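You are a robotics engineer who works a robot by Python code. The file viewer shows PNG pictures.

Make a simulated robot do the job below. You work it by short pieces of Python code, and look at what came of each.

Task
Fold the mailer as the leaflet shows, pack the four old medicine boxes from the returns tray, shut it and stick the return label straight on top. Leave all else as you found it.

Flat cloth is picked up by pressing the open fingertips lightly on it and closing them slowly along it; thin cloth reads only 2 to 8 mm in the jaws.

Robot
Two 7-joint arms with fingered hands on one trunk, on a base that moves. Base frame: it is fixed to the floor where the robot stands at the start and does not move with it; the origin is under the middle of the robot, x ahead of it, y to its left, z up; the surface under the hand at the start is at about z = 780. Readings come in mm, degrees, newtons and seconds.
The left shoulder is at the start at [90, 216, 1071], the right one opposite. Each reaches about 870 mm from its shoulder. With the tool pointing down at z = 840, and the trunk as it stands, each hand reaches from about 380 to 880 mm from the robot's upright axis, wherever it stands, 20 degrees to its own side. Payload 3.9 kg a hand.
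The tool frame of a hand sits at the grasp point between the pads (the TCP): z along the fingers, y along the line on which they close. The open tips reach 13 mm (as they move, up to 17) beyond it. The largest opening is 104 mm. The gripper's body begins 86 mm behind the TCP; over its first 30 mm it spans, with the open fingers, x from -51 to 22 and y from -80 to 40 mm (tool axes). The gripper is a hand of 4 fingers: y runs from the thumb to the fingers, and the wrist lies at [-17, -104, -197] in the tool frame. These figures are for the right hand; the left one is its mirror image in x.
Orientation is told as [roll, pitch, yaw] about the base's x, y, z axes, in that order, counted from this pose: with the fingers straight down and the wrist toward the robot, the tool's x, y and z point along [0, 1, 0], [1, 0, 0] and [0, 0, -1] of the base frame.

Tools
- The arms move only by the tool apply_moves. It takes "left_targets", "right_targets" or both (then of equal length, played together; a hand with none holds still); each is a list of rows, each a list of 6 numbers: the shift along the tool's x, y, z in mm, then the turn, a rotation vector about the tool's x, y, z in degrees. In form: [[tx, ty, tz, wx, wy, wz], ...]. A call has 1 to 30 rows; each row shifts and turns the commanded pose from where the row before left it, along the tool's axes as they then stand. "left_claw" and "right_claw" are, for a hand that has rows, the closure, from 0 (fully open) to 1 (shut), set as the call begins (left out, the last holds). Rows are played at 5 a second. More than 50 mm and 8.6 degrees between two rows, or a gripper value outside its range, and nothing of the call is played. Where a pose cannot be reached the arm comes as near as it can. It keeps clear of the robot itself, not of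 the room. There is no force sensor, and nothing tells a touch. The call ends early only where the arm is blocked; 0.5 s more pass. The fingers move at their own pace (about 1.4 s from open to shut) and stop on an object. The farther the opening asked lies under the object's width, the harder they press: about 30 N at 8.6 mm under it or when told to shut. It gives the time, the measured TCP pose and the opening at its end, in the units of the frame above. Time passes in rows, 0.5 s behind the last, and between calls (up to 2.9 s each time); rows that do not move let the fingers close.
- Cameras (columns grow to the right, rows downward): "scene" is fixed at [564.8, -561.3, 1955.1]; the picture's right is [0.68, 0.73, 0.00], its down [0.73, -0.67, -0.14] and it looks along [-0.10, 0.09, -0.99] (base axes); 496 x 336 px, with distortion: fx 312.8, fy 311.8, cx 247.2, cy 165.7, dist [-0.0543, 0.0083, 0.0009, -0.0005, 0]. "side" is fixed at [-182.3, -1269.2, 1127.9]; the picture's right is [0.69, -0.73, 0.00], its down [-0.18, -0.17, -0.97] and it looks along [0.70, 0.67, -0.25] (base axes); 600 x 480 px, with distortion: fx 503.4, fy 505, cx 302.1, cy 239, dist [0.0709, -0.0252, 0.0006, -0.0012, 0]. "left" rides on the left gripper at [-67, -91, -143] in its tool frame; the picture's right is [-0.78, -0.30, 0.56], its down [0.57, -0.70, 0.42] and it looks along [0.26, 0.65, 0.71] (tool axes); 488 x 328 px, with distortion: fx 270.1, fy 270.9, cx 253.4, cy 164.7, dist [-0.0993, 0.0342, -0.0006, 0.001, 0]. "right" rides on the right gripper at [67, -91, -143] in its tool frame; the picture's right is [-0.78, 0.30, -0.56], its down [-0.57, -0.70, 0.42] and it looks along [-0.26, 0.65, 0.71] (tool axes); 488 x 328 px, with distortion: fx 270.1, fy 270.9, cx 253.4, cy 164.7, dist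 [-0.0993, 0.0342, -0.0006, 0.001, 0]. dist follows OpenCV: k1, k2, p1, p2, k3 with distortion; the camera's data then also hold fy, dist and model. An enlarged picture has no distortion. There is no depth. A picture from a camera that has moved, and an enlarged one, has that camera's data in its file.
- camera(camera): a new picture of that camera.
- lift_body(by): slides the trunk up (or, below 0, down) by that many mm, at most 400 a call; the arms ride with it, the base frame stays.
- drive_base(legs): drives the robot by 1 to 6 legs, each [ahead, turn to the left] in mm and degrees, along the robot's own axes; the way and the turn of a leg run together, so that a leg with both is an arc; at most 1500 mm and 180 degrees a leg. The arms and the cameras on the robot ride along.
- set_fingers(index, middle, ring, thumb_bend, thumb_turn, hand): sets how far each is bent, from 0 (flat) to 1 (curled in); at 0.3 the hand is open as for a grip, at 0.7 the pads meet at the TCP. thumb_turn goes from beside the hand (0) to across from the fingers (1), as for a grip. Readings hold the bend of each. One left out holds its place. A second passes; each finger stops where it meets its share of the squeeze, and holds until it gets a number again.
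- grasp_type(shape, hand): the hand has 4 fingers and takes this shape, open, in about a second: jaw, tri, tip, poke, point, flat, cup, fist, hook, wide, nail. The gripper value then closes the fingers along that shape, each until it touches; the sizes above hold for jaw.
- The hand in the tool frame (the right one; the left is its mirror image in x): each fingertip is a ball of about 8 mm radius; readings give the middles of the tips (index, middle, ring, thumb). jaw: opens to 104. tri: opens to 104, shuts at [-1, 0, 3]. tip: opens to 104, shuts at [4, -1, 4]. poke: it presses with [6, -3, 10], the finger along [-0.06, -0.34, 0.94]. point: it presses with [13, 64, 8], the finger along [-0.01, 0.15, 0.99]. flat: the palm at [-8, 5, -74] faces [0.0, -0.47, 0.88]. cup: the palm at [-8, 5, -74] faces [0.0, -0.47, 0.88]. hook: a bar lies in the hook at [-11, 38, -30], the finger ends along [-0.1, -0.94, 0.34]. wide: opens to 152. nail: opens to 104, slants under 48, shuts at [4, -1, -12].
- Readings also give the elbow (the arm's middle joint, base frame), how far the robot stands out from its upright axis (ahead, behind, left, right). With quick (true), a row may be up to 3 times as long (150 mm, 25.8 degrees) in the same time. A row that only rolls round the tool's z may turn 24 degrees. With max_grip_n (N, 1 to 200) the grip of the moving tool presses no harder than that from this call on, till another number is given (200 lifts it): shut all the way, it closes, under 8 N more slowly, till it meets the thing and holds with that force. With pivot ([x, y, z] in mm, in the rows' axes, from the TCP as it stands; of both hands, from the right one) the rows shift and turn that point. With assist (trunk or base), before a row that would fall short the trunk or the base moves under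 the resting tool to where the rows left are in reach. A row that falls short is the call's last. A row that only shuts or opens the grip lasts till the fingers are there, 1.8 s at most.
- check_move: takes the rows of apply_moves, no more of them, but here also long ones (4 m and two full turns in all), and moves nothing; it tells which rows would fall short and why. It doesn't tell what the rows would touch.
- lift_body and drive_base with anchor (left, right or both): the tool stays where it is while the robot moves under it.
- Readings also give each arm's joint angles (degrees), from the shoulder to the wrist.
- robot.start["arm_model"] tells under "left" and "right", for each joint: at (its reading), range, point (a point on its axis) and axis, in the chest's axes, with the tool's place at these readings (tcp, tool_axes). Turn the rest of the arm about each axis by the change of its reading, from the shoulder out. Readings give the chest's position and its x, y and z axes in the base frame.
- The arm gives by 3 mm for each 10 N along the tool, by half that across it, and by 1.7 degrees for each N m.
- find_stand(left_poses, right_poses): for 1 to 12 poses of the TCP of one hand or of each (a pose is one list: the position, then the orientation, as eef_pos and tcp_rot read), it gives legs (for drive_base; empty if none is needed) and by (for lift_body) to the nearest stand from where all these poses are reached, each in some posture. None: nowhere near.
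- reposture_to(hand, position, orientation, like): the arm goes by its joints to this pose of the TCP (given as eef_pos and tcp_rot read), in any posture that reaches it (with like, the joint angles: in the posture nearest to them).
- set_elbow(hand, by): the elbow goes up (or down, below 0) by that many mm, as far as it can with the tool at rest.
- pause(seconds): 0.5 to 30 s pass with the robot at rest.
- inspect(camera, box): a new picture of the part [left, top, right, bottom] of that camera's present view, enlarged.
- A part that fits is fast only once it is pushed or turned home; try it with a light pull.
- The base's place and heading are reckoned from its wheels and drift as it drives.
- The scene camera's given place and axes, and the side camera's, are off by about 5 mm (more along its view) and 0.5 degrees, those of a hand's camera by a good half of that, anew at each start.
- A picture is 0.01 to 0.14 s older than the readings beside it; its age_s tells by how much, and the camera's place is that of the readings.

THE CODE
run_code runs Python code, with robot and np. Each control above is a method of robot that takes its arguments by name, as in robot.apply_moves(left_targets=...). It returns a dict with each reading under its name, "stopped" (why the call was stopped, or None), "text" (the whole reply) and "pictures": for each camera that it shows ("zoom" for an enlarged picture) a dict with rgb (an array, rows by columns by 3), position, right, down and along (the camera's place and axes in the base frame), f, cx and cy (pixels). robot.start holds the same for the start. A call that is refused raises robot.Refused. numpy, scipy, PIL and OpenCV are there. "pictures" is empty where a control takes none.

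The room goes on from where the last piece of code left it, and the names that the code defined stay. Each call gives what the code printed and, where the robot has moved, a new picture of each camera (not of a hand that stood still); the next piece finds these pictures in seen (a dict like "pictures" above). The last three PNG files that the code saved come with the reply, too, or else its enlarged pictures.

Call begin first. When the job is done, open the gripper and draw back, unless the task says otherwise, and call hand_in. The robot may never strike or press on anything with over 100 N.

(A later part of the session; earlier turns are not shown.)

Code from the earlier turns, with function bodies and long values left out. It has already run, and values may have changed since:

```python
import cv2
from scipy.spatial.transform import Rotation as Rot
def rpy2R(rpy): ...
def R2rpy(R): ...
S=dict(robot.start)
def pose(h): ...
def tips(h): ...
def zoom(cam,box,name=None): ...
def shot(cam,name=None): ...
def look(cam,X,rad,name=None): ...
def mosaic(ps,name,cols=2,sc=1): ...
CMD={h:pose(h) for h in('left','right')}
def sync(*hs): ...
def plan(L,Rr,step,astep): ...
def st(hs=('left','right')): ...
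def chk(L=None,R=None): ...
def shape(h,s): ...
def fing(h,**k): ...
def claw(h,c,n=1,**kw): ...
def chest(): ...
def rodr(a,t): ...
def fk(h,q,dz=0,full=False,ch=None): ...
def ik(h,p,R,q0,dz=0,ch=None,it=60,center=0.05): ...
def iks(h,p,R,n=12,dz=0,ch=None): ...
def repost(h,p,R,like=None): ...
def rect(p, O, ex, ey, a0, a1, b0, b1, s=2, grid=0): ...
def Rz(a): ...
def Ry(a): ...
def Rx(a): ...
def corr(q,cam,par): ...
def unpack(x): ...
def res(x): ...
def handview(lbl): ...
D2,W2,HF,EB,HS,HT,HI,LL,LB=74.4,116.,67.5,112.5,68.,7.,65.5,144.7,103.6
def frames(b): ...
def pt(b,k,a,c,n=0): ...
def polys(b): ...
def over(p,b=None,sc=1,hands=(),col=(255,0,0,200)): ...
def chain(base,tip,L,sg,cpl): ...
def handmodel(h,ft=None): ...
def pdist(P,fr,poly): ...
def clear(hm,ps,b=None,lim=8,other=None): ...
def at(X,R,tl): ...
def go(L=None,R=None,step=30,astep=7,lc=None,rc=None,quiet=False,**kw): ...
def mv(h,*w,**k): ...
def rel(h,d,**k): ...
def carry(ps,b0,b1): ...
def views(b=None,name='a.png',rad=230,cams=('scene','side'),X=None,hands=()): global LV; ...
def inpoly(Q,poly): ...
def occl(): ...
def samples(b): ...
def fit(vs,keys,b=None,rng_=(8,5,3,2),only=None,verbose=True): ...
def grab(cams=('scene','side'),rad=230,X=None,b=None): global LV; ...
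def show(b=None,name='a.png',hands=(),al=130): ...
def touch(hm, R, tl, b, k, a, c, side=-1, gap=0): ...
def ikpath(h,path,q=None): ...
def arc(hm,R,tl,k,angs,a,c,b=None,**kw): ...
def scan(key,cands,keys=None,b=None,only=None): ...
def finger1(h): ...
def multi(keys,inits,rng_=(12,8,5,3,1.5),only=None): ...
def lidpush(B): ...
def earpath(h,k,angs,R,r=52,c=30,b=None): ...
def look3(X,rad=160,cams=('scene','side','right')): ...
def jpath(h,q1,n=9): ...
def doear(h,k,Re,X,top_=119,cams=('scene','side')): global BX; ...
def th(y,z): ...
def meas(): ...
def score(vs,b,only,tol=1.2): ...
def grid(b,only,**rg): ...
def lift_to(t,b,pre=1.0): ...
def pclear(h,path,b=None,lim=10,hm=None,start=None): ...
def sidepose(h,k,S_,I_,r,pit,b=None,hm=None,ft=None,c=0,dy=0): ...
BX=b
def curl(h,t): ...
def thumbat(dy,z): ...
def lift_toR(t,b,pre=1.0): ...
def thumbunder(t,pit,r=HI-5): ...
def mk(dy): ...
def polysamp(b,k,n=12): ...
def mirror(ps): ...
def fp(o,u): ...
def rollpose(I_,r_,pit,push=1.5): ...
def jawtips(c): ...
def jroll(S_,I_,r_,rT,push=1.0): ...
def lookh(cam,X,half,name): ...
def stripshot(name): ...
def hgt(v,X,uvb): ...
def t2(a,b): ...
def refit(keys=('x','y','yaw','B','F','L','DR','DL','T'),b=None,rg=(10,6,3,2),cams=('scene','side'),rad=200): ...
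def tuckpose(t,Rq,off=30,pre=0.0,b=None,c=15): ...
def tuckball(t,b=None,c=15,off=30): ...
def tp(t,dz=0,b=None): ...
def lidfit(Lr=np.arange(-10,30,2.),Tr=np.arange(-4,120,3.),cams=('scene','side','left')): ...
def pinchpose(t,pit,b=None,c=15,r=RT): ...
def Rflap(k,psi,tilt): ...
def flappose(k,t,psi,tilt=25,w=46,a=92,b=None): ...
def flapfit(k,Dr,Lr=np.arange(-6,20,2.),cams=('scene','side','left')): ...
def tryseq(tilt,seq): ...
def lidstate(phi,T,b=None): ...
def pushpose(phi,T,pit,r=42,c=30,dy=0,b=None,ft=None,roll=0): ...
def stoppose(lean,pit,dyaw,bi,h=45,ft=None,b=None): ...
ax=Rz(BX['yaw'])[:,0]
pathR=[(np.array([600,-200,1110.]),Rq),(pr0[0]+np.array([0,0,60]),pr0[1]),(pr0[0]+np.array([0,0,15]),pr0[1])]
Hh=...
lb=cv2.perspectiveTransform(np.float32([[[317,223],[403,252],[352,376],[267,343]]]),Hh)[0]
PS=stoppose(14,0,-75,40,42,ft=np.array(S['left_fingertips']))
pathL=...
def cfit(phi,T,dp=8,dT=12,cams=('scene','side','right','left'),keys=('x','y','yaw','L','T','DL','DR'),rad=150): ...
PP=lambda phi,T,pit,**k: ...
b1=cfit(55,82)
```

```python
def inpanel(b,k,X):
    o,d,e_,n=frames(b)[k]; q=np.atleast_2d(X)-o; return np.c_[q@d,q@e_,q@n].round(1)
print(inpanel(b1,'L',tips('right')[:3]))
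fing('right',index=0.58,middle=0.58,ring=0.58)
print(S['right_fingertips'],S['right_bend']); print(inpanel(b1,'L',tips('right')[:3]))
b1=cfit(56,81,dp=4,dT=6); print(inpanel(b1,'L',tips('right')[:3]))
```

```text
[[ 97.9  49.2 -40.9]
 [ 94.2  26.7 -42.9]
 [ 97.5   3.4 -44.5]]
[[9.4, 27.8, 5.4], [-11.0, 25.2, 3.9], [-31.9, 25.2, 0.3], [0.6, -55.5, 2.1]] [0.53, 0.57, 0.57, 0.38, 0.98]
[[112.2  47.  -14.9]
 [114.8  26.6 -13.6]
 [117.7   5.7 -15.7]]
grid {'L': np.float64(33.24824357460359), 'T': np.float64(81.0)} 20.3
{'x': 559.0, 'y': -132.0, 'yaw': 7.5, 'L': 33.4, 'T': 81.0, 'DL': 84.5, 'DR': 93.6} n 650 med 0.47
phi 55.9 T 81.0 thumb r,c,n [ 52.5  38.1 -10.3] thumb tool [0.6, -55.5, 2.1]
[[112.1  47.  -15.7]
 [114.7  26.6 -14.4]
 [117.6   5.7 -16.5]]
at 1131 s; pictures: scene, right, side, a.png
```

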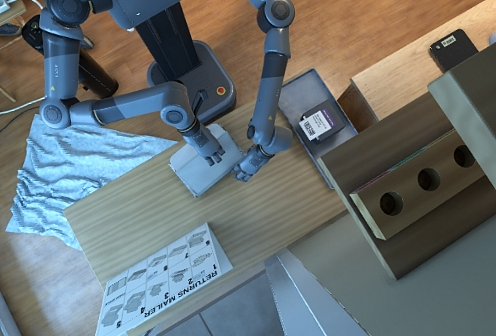

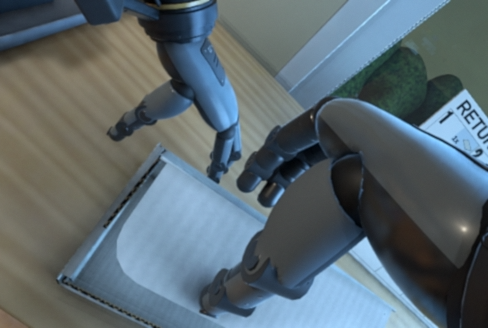

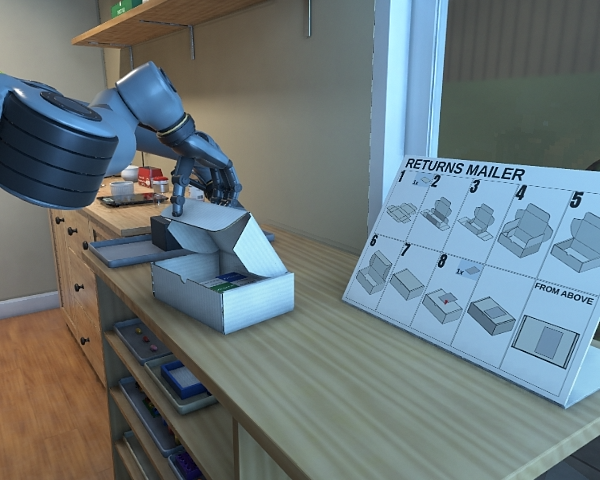

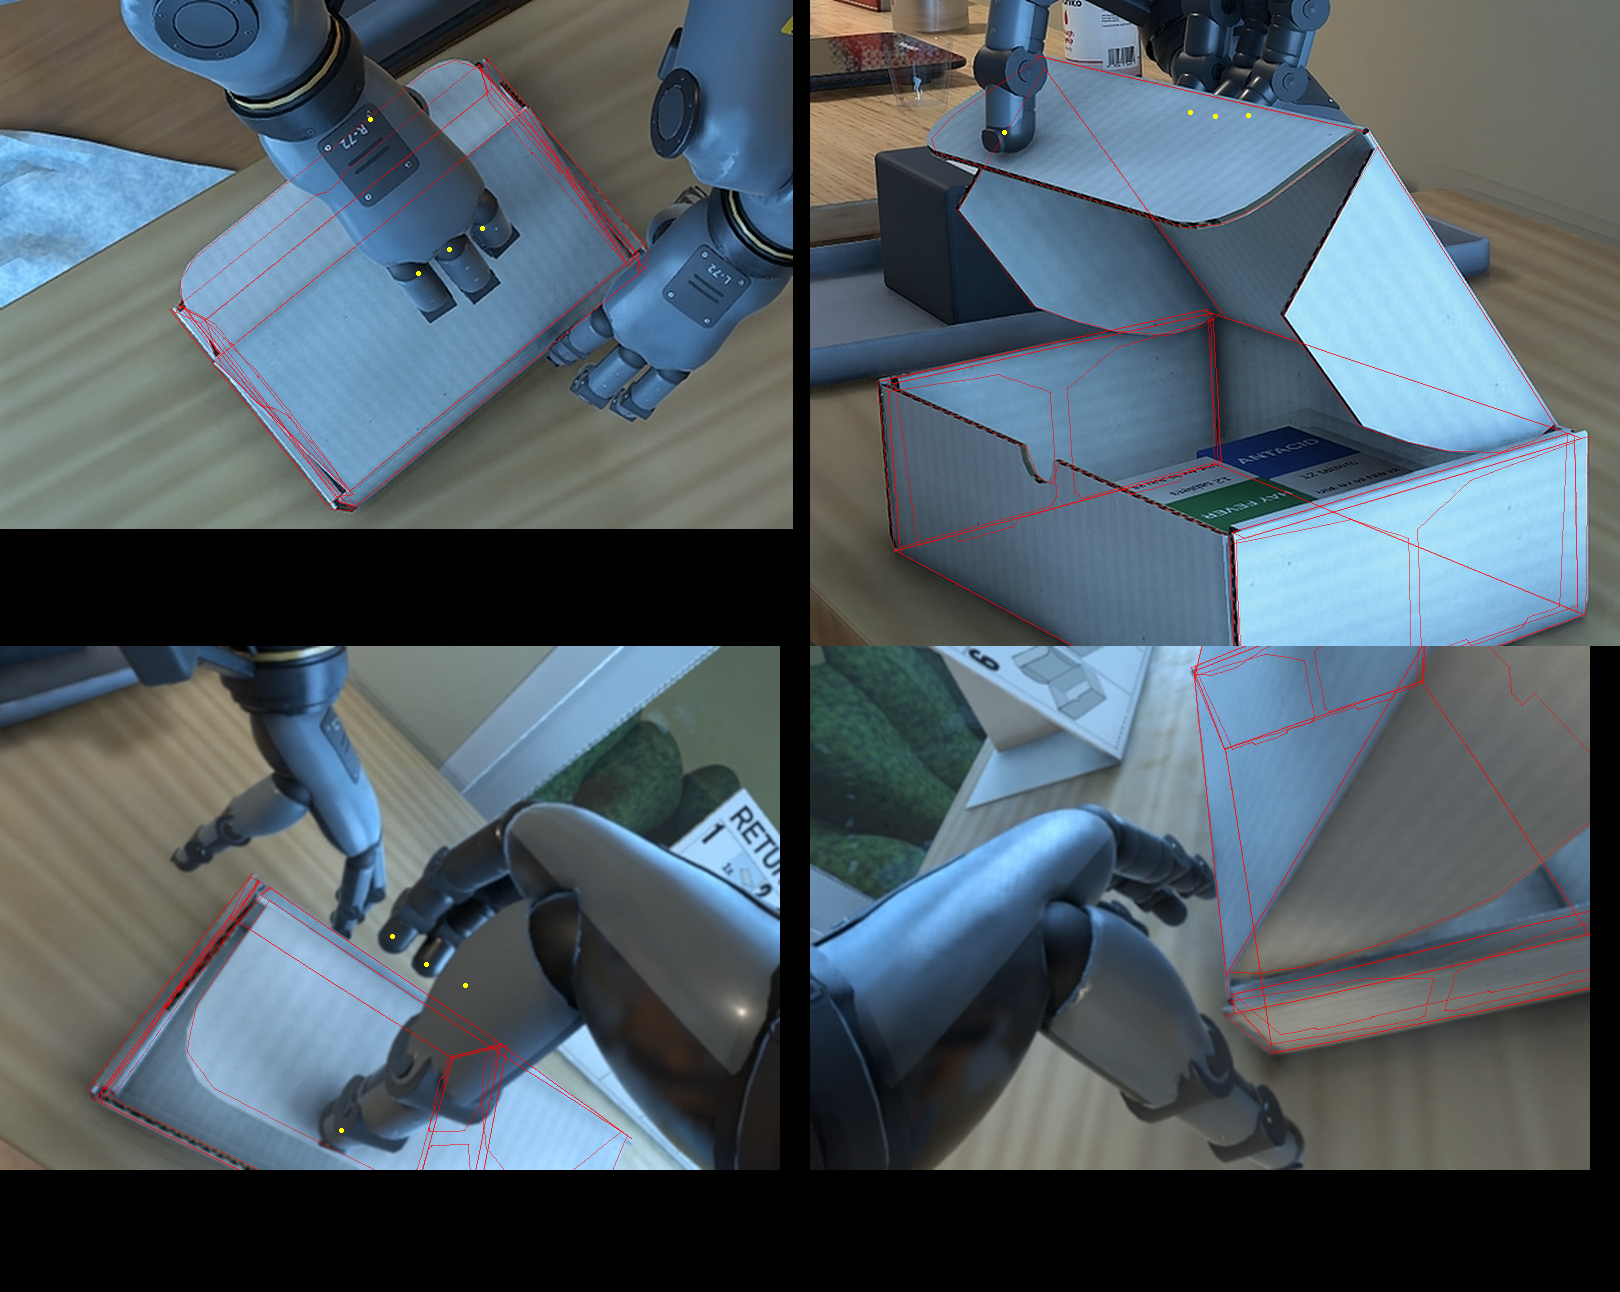

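```python
from scipy.optimize import brentq
BX.update({k:b1[k] for k in('x','y','yaw','DL','DR')})
def cornerpose(phi,T,r,nf=-9.5,b=None,ft=None,c=38):
    ft=np.array(S['right_fingertips']) if ft is None else ft
    def f(pit):
        ps,bb=pushpose(phi,T,pit,r=r,c=c,ft=ft,b=b); o,d,e_,n=frames(bb)['L']
        return max((ps[0]+ft[:3]@ps[1].T-o)@n)-nf
    pit=brentq(f,-70,40); ps,bb=pushpose(phi,T,pit,r=r,c=c,ft=ft,b=b)
    return ps,bb,pit
seq2=[(55,81,50),(51,80,46),(46,80,43),(40,82,42),(33,88,42),(31,106,42),(22,106,42)]
for s in seq2:
    ps,bb,pit=cornerpose(*s); print(s,ps[0].round(0),round(pit),inpanel(bb,'L',ps[0]+np.array(S['right_fingertips'])[1]@ps[1].T),clear(handmodel('right'),ps,bb,6,other=(handmodel('left'),pose('left'))))
mv('right',*[cornerpose(*s)[0] for s in seq2[:4]],step=3,astep=2)
b1=cfit(41,82,dp=6,dT=9); print(inpanel(b1,'L',tips('right')[:3]))
```

```text
(55, 81, 50) [551. -95. 948.] 8 [[105.6  26.4  -9.5]] {'L': ('midT', -0.0), 'T': ('thT', -0.5)}
(51, 80, 46) [547. -96. 942.] 9 [[101.7  26.4  -9.5]] {'L': ('midT', -0.0), 'T': ('thT', -0.5)}
(46, 80, 43) [541. -97. 933.] 6 [[98.7 26.4 -9.5]] {'L': ('midT', -0.0), 'T': ('thT', -0.5)}
(40, 82, 42) [535. -98. 923.] 1 [[96.8 26.4 -9.5]] {'L': ('midT', -0.0), 'T': ('thT', -0.5)}
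(33, 88, 42) [529. -98. 909.] -8 [[93.7 26.4 -9.5]] {'L': ('midT', -0.0), 'T': ('thT', -0.5)}
(31, 106, 42) [537. -97. 898.] -11 [[81.5 26.4 -9.5]] {'L': ('midT', -0.0), 'T': ('thT', -0.5)}
(22, 106, 42) [531. -98. 883.] -20 [[81.5 26.4 -9.5]] {'F': ('thT', 4.5), 'L': ('midT', -0.0), 'T': ('thT', -0.5)}
right p [533.7 -96.3 924.9] rpy [0. 1. 8.] err [-0.9  1.2  2.2] [0.2 0.1 0.2] w 67.0 bend [0.56, 0.56, 0.57, 0.37, 0.98] q [ 35  52 -53 124  27 -78  64]
grid {'L': np.float64(48.24824357460359), 'T': np.float64(79.0)} 20.3
{'x': 558.7, 'y': -131.8, 'yaw': 7.6, 'L': 47.9, 'T': 80.3, 'DL': 87.0, 'DR': 94.3} n 714 med 0.52
phi 41.4 T 80.3 thumb r,c,n [44.8 38.4 -9.9] thumb tool [0.0, -56.1, 1.4]
[[ 98.5  47.3  -8.2]
 [ 98.2  27.8  -9. ]
 [100.9   6.6 -11.2]]
at 1137 s; pictures: scene, right, side, a.png
```

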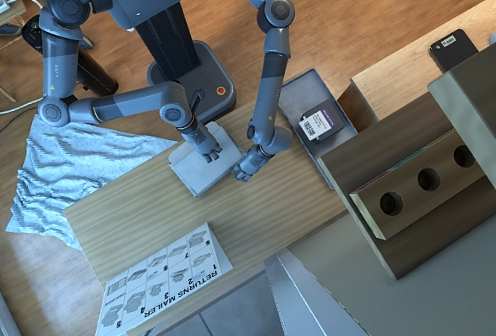

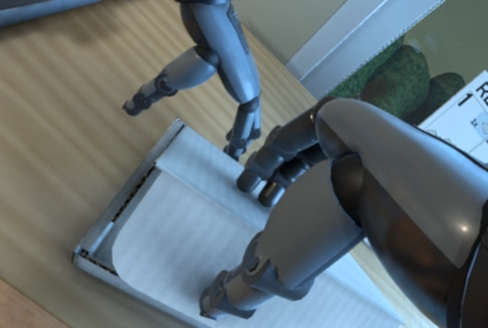

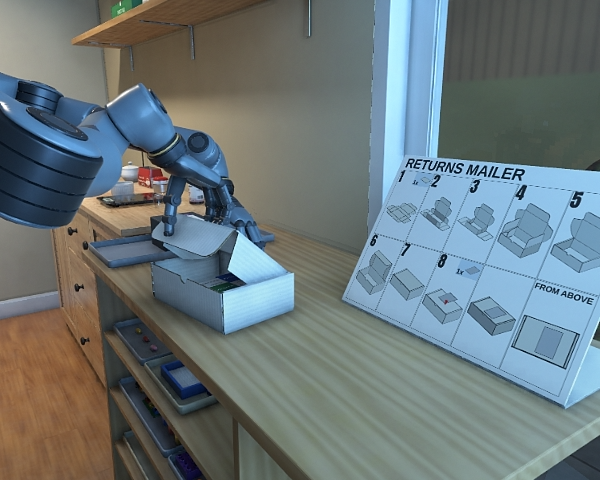

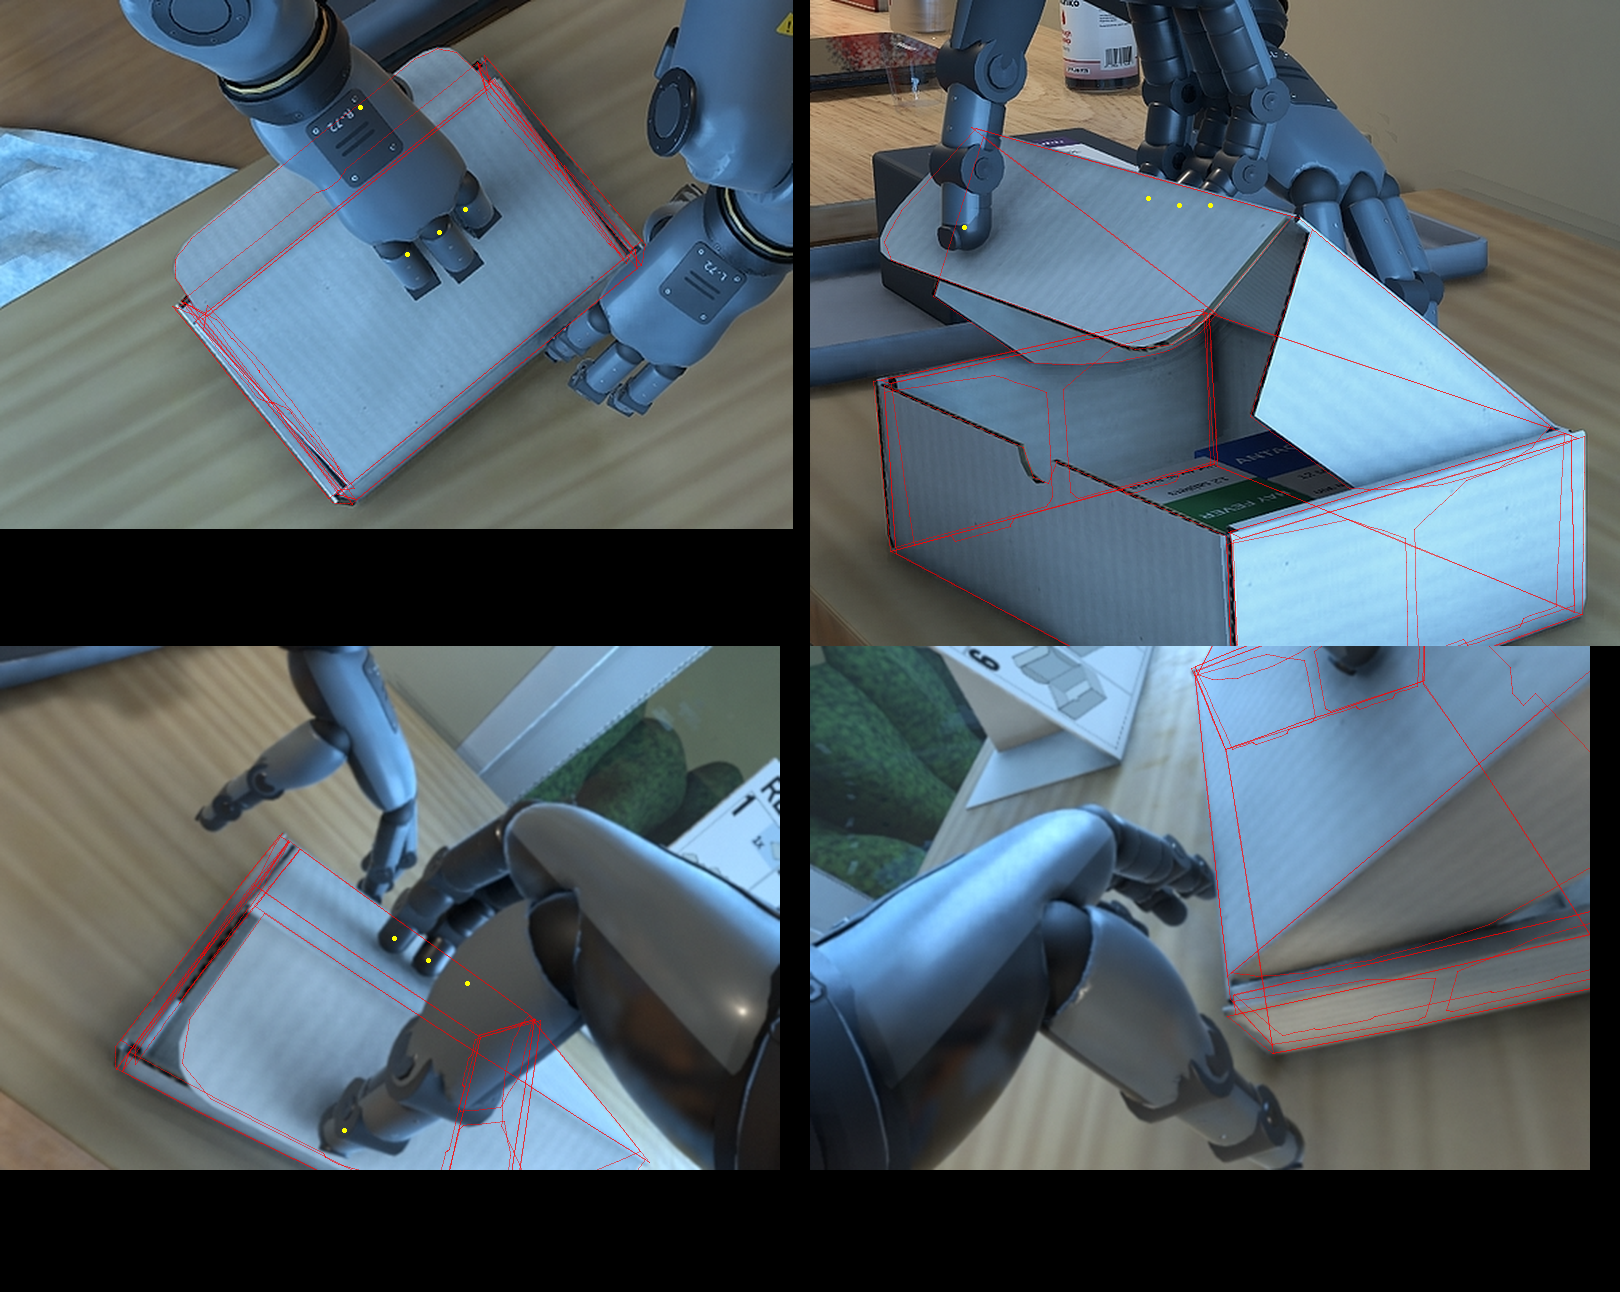

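```python
BX.update({k:b1[k] for k in('x','y','yaw','DL','DR')})
mv('right',*[cornerpose(*s)[0] for s in [(35,84,42),(31,90,42),(30,97,42),(29,105,42)]],step=3,astep=2)
b1=cfit(30,100,dp=6,dT=9,keys=('x','y','yaw','L','T','F')); print(inpanel(b1,'L',tips('right')[:3]))
print('tip in base',inpanel(b1,'base',pt(b1,'T',62,0,-1.5)),'wall top inner',inpanel(b1,'base',pt(b1,'F',67.5,20,1.5)))
st(['left'])
```

```text
right p [533.1 -96.4 898.2] rpy [  0. -13.   7.] err [-2.   0.2  3. ] [ 0.1  0.4 -0.1] w 67.2 bend [0.56, 0.57, 0.57, 0.37, 0.97] q [ 26  53 -58 124   2 -66  72]
grid {'L': np.float64(59.24824357460359), 'T': np.float64(100.0)} 16.2
{'x': 563.5, 'y': -131.0, 'yaw': 7.1, 'L': 60.4, 'T': 94.9, 'F': 90.7} n 626 med 0.52
phi 28.8 T 94.9 thumb r,c,n [ 44.7  38.2 -10.8] thumb tool [0.6, -57.6, 3.0]
[[ 89.2  47.   -8.8]
 [ 90.3  27.8  -9.7]
 [ 91.5   6.3 -11.8]]
tip in base [[-79.8  -0.   81.2]] wall top inner [[-72.1  20.   67.5]]
left p [627.1 -20.4 827.1] rpy [-14.   3. -67.] err [ 0.8 -0.1  0.4] [-0.1 -0.1  0.3] w 94.7 bend [0.31, 0.3, 0.3, 0.36, 0.98] q [ 67  23 -71  56 103 -53 -31]
at 1143 s; pictures: scene, right, side, a.png
```

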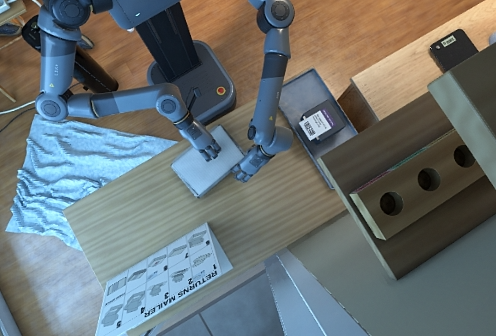

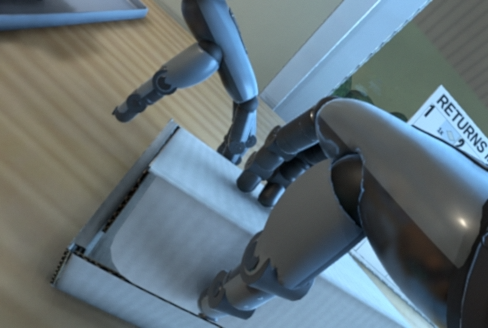

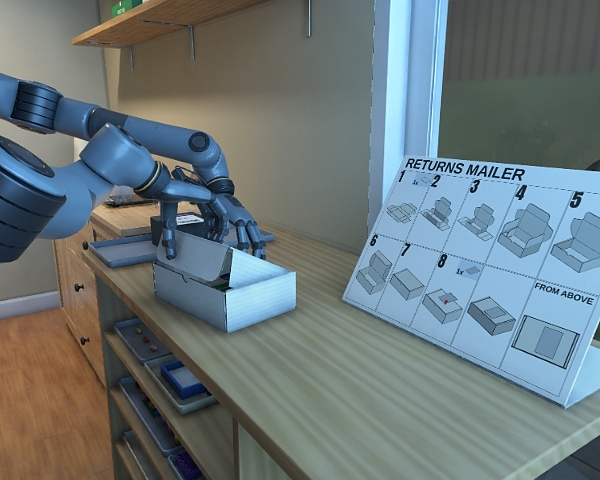

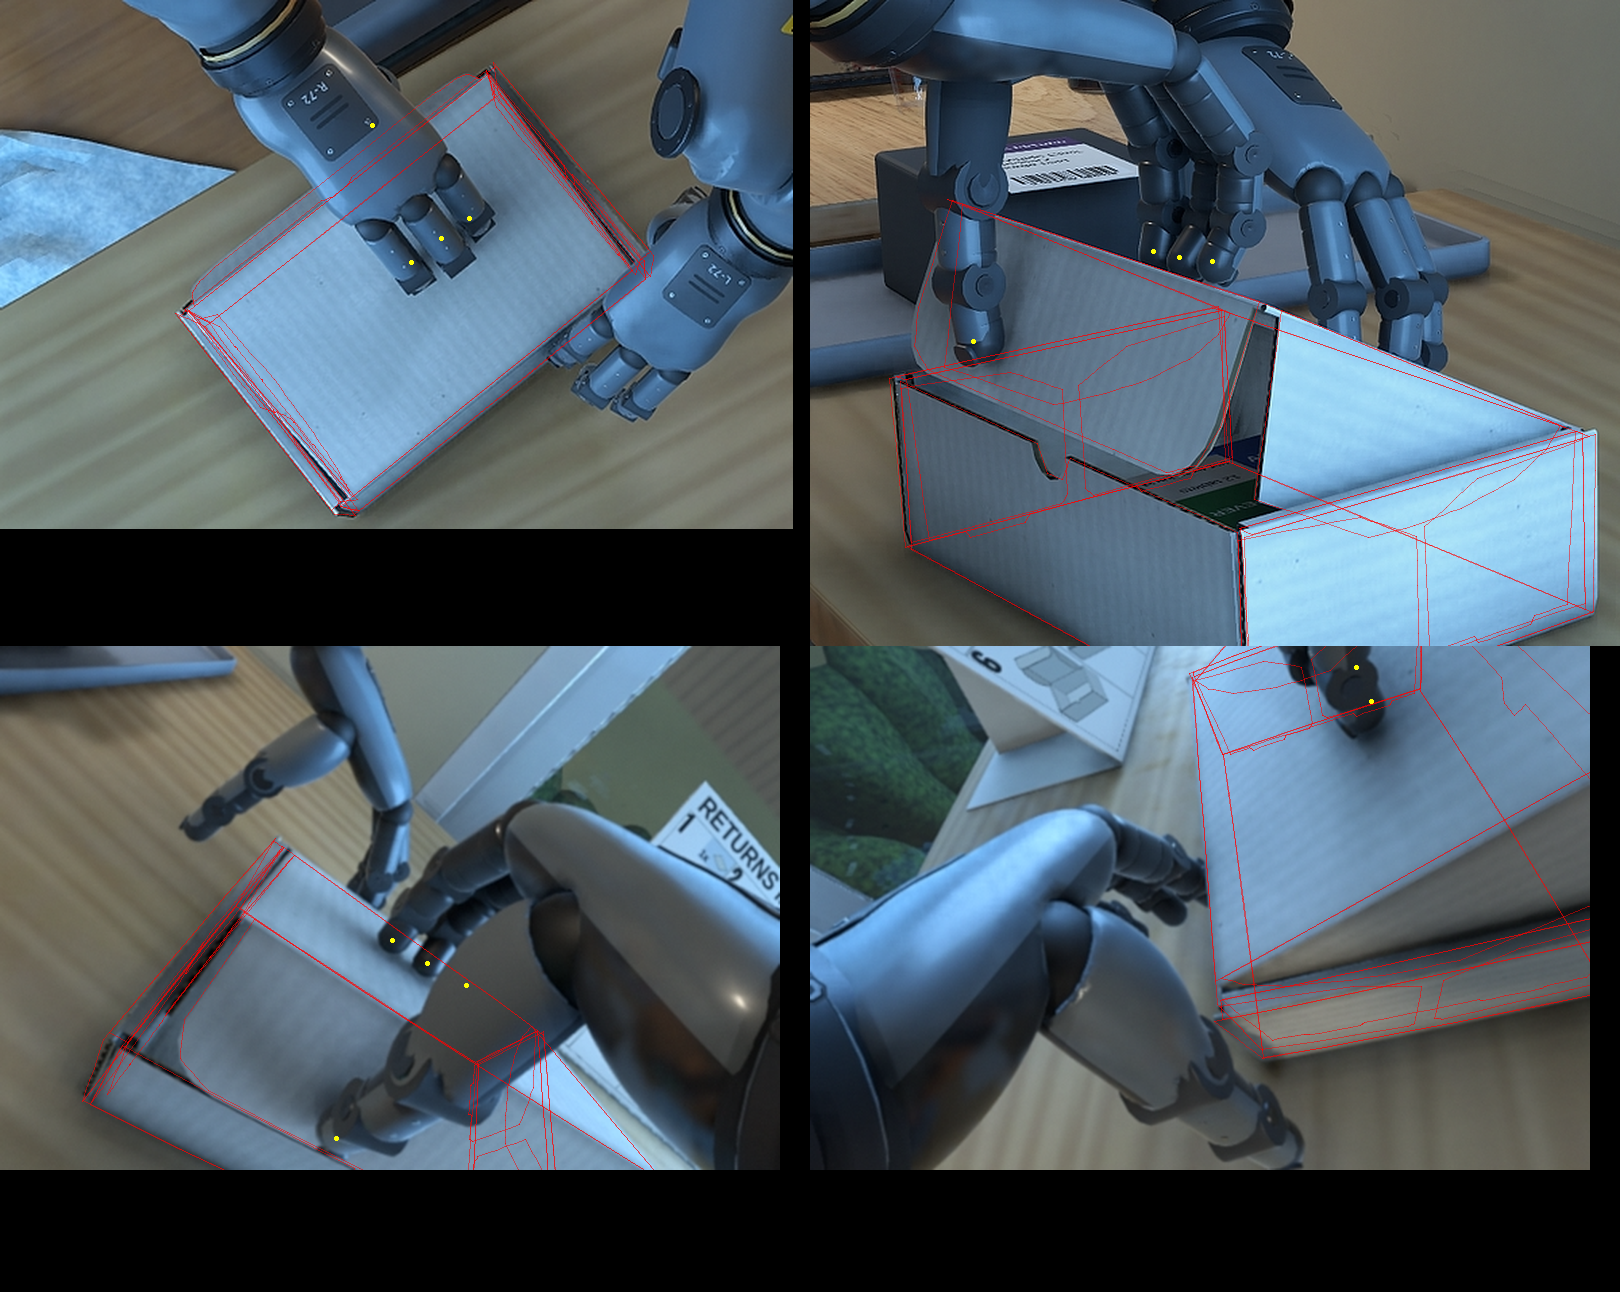

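```python
BX.update({k:b1[k] for k in('x','y','yaw')})
eR=CMD['right'][0]-pose('right')[0]
def cp(phi,T,r): 
    ps=cornerpose(phi,T,r)[0]; return (ps[0]+eR,ps[1])
mv('right',cp(28.5,101,44),cp(28,107,44),step=2,astep=2)
b1=cfit(28,103,dp=4,dT=9,keys=('x','y','yaw','L','T','F','B')); print(inpanel(b1,'L',tips('right')[:3]))
print('tip in base',inpanel(b1,'base',pt(b1,'T',62,0,-1.5)),'wall top inner',inpanel(b1,'base',pt(b1,'F',67.5,20,1.5)))
st(['left'])
```

```text
right p [541.3 -95.5 891.2] rpy [  0. -14.   7.] err [-2.4  0.7  1.7] [ 0.2  0.6 -0.1] w 67.5 bend [0.56, 0.57, 0.57, 0.37, 0.97] q [ 26  52 -58 122   0 -65  73]
grid {'L': np.float64(61.24824357460359), 'T': np.float64(103.0)} 15.6
{'x': 563.2, 'y': -128.4, 'yaw': 9.1, 'L': 61.8, 'T': 106.2, 'F': 90.1, 'B': 90.4} n 617 med 0.54
phi 27.8 T 106.2 thumb r,c,n [41.9 39.2 -8.8] thumb tool [1.2, -56.5, 0.9]
[[ 77.6  43.8  -8.8]
 [ 79.4  24.6  -9.3]
 [ 81.4   3.1 -10.9]]
tip in base [[-68.    0.   74.5]] wall top inner [[-72.8  20.   67.5]]
left p [626.6 -20.1 827.2] rpy [-14.   3. -67.] err [0.3 0.3 0.5] [-0.6  0.1  0.2] w 93.8 bend [0.37, 0.3, 0.3, 0.35, 0.98] q [ 67  23 -70  55 104 -54 -32]
at 1148 s; pictures: scene, right, side, a.png
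```

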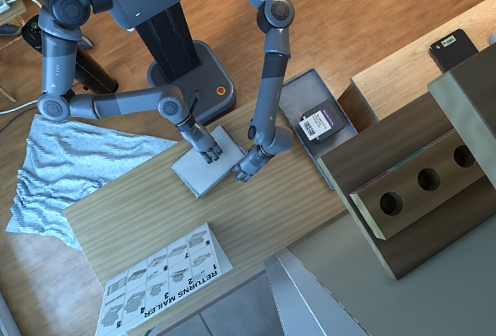

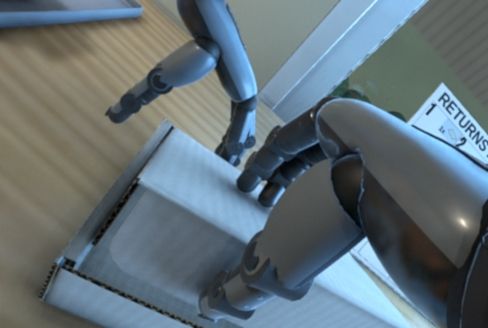

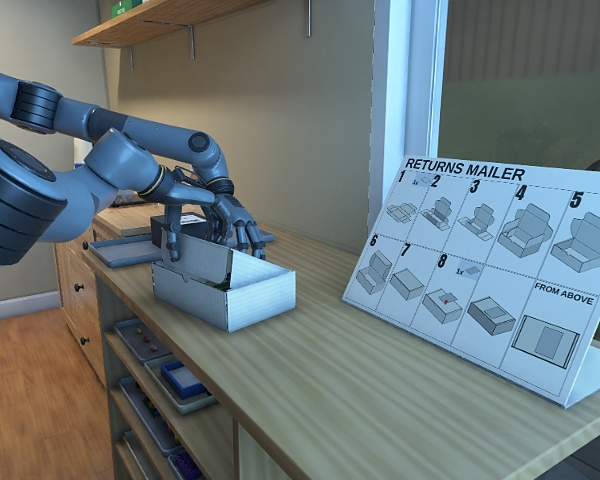

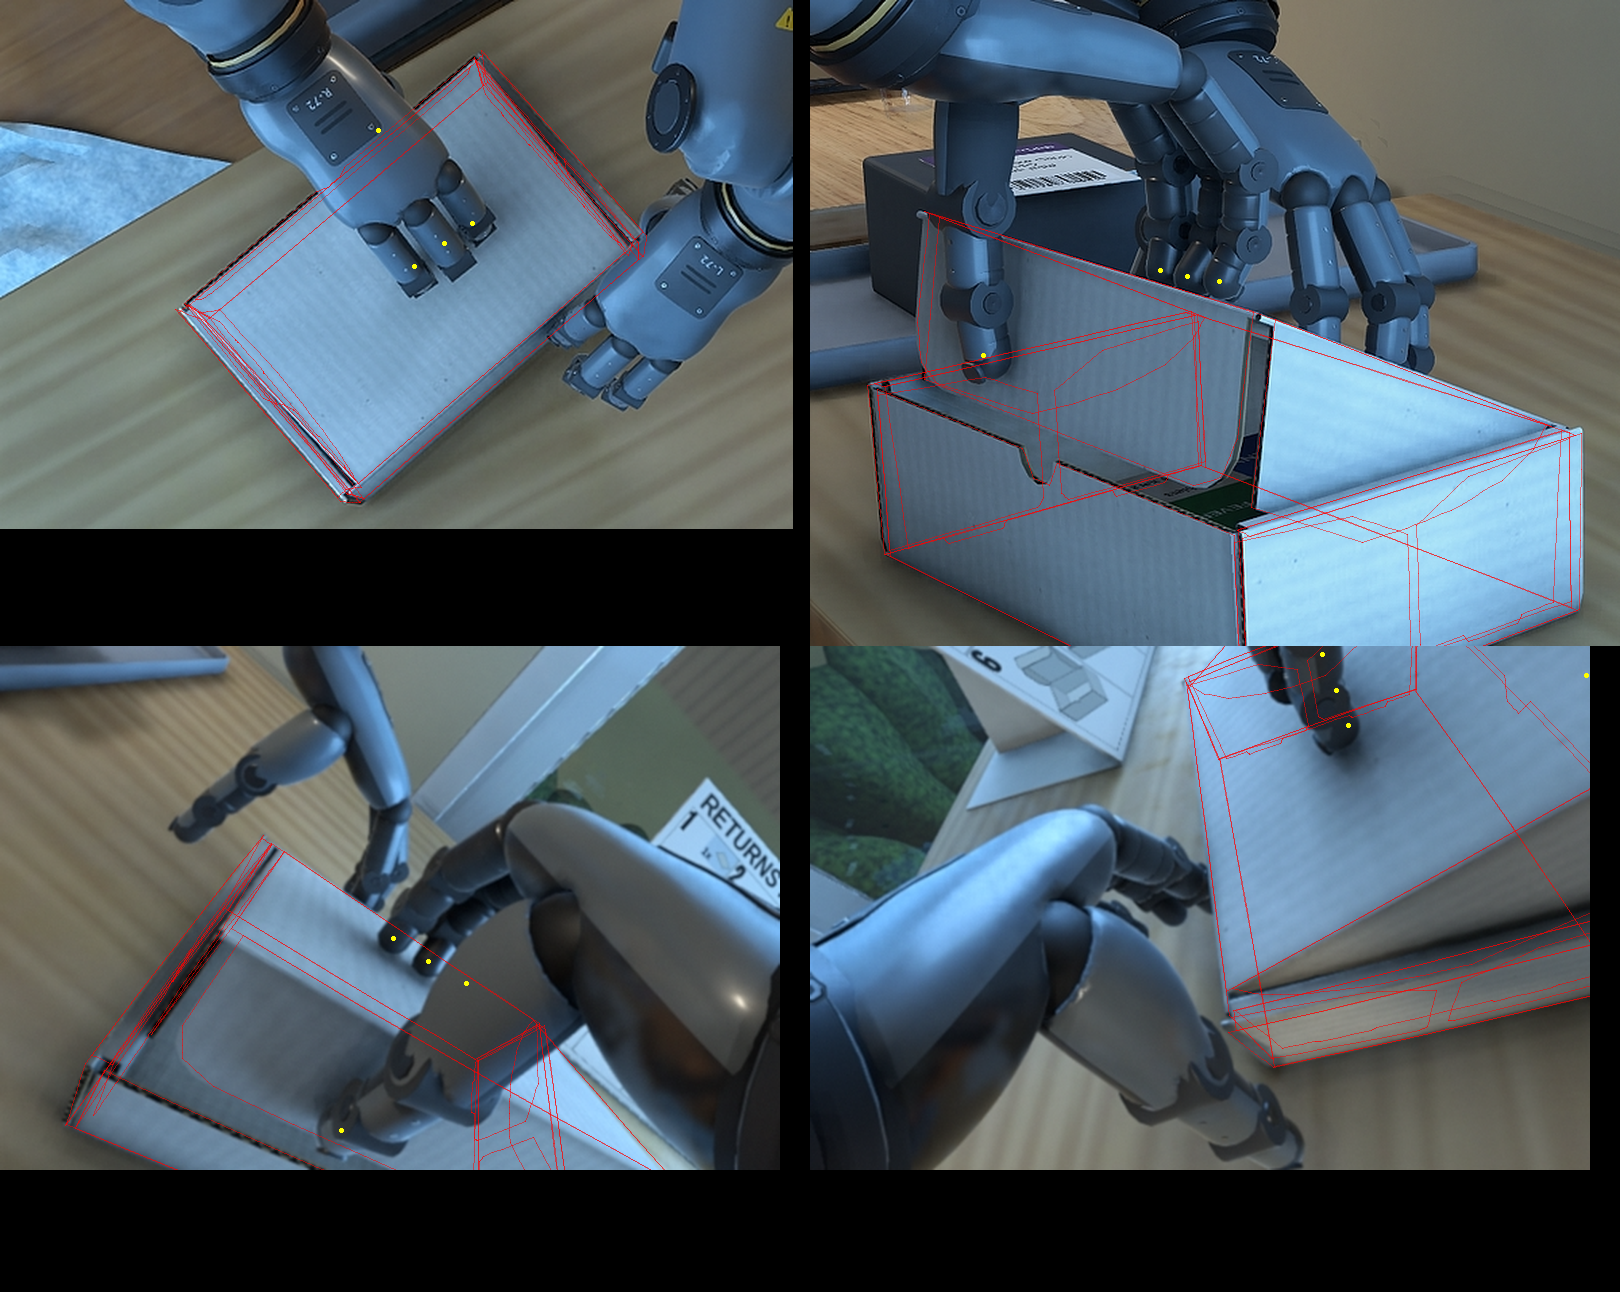

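```python
BX.update({k:b1[k] for k in('x','y','yaw')})
def swing(ps,dphi,b=None):
    o,d,e_,n=frames(b or BX)['L']; Q=Rot.from_rotvec(-e_*np.radians(dphi)).as_matrix()
    return (o+Q@(ps[0]-o),Q@ps[1])
c0=CMD['right']; print(swing(c0,6.3)[0],c0[0],R2rpy(swing(c0,6.3)[1]))
mv('right',swing(c0,3),swing(c0,6.3),step=3,astep=2)
b1=cfit(22,105,dp=4,dT=6,keys=('x','y','yaw','L','T','F','B')); print(inpanel(b1,'L',tips('right')[:3]))
print('tip in base',inpanel(b1,'base',pt(b1,'T',62,0,-1.5)),'wall top inner',inpanel(b1,'base',pt(b1,'F',67.5,20,1.5)),inpanel(b1,'base',tips('right')[3]))
```

```text
[539.83745209 -96.7947969  879.63827737] [543.7041625  -96.17746544 889.50116154] [  0.23509624 -20.35405548   6.99218559]
right p [537.5 -95.5 882.4] rpy [  0. -20.   7.] err [-2.3  1.2  2.8] [ 0.1  0.4 -0. ] w 67.2 bend [0.56, 0.57, 0.57, 0.37, 0.98] q [ 21  51 -59 120 -12 -60  78]
grid {'L': np.float64(67.24824357460359), 'T': np.float64(108.0)} 20.9
{'x': 563.1, 'y': -128.7, 'yaw': 9.1, 'L': 67.6, 'T': 107.9, 'F': 90.6, 'B': 90.4} n 613 med 0.48
phi 22.0 T 107.9 thumb r,c,n [43.1 39.  -9.5] thumb tool [0.2, -56.9, 2.1]
[[ 77.8  44.6  -9.5]
 [ 79.7  25.5 -10. ]
 [ 81.7   4.  -11.7]]
tip in base [[-66.1  -0.   60.1]] wall top inner [[-72.2  20.   67.5]] [[-72.7  39.   79.5]]
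at 1152 s; pictures: scene, right, side, a.png
```

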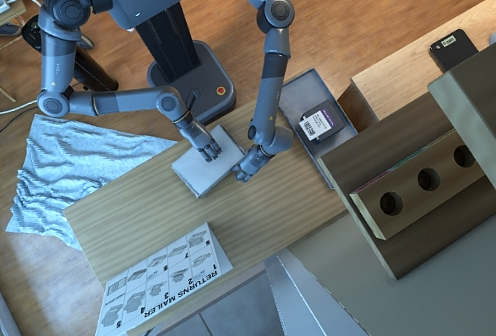

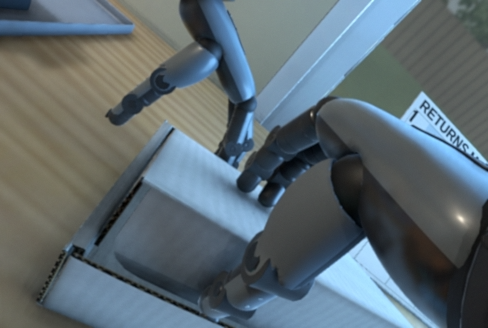

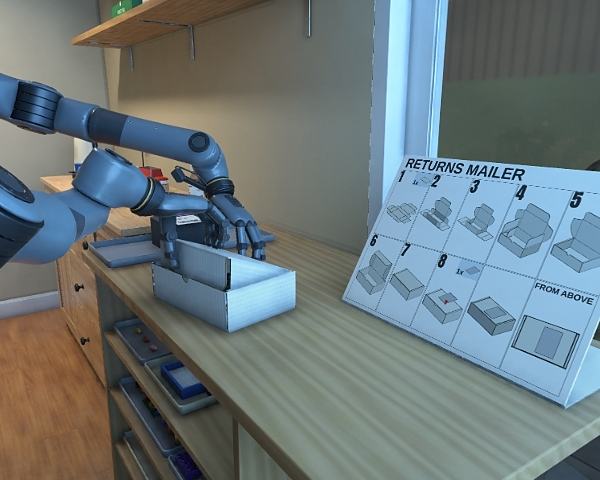

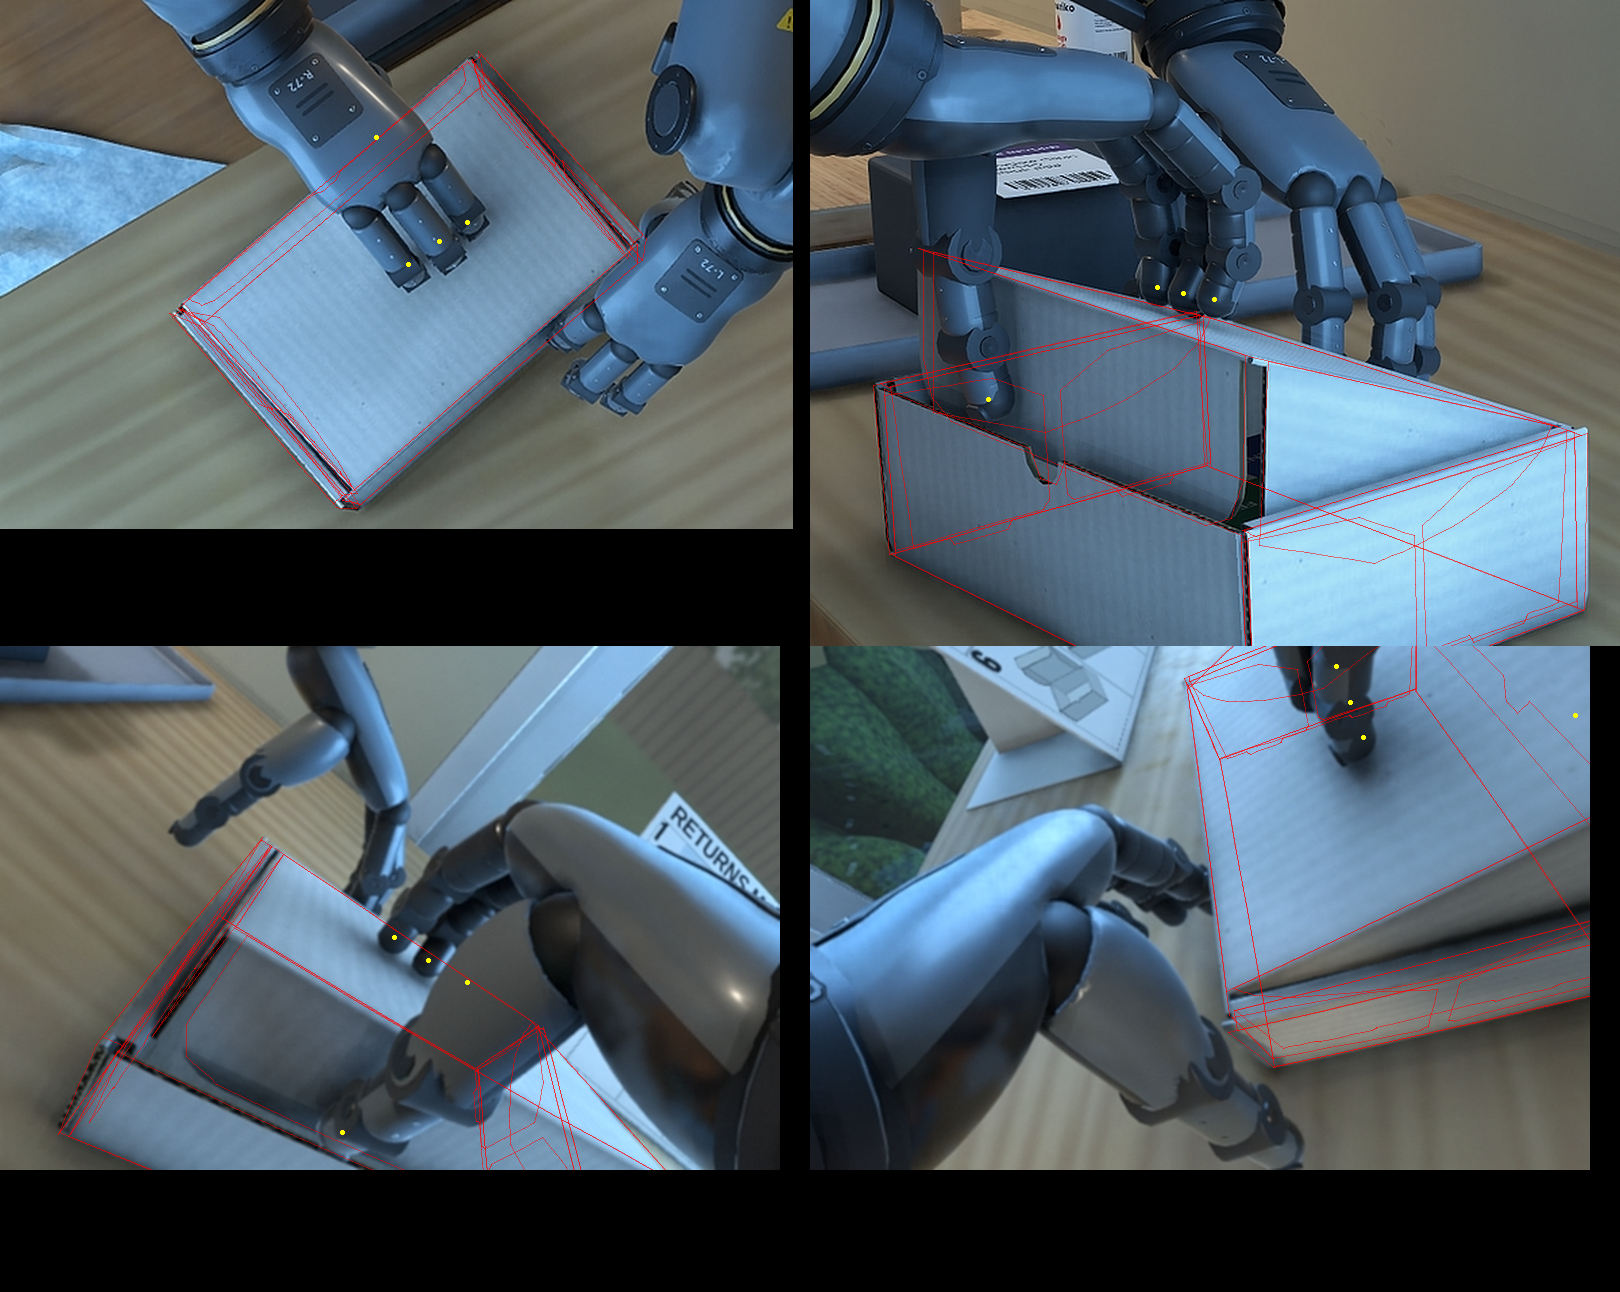

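```python
BX.update({k:b1[k] for k in('x','y','yaw','B','F')})
ftR=np.array(S['right_fingertips']); Rc=CMD['right'][1]
def lidpress(phi,u,c=25,R_=None,n=-9.7):
    b=lidstate(phi,90+phi*0.6); return at(pt(b,'L',u,c,n),Rc if R_ is None else R_,ftR[1]),b
sq3=[(21,88),(18.5,98),(14,99),(9,99),(5,99)]
for s in sq3:
    ps,bb=lidpress(*s); print(s,ps[0].round(0),clear(handmodel('right'),ps,bb,8))
eR=np.array([0,-1,-2.5])
mv('right',*[(lidpress(*s)[0][0]+eR,Rc) for s in sq3],step=3)
b1=cfit(5,93,dp=4,dT=3,keys=('x','y','yaw','L','F','B')); print(inpanel(b1,'L',tips('right')[:3]))
```

```text
(21, 88) [529. -97. 884.] {'F': ('thT', 5.1), 'L': ('idxT', -0.4), 'T': ('thT', 3.6)}
(18.5, 98) [518. -99. 883.] {'L': ('idxT', -0.4)}
(14, 99) [ 514. -100.  876.] {'L': ('idxT', -0.6)}
(9, 99) [ 512. -100.  868.] {'L': ('idxT', -0.7)}
(5, 99) [ 510. -100.  861.] {'L': ('idxT', -0.9)}
right p [ 509.3 -101.   861.2] rpy [  0. -20.   7.] err [-1.1  0.4  2.4] [ 0.3 -0.   0. ] w 64.8 bend [0.57, 0.6, 0.57, 0.38, 0.98] q [ 16  52 -60 121 -19 -59  81]
grid {'L': np.float64(86.62934265172377), 'T': np.float64(93.0)} 13.5
{'x': 559.0, 'y': -130.2, 'yaw': 9.9, 'L': 81.6, 'F': 88.2, 'B': 93.0} n 574 med 0.5
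phi 5.4 T 93.0 thumb r,c,n [ 22.7  40.7 -19.4] thumb tool [0.8, -53.7, 2.1]
[[ 90.6  44.8  -8.7]
 [ 94.8  25.6 -10.4]
 [ 94.2   4.2 -11.8]]
at 1159 s; pictures: scene, right, side, a.png
```

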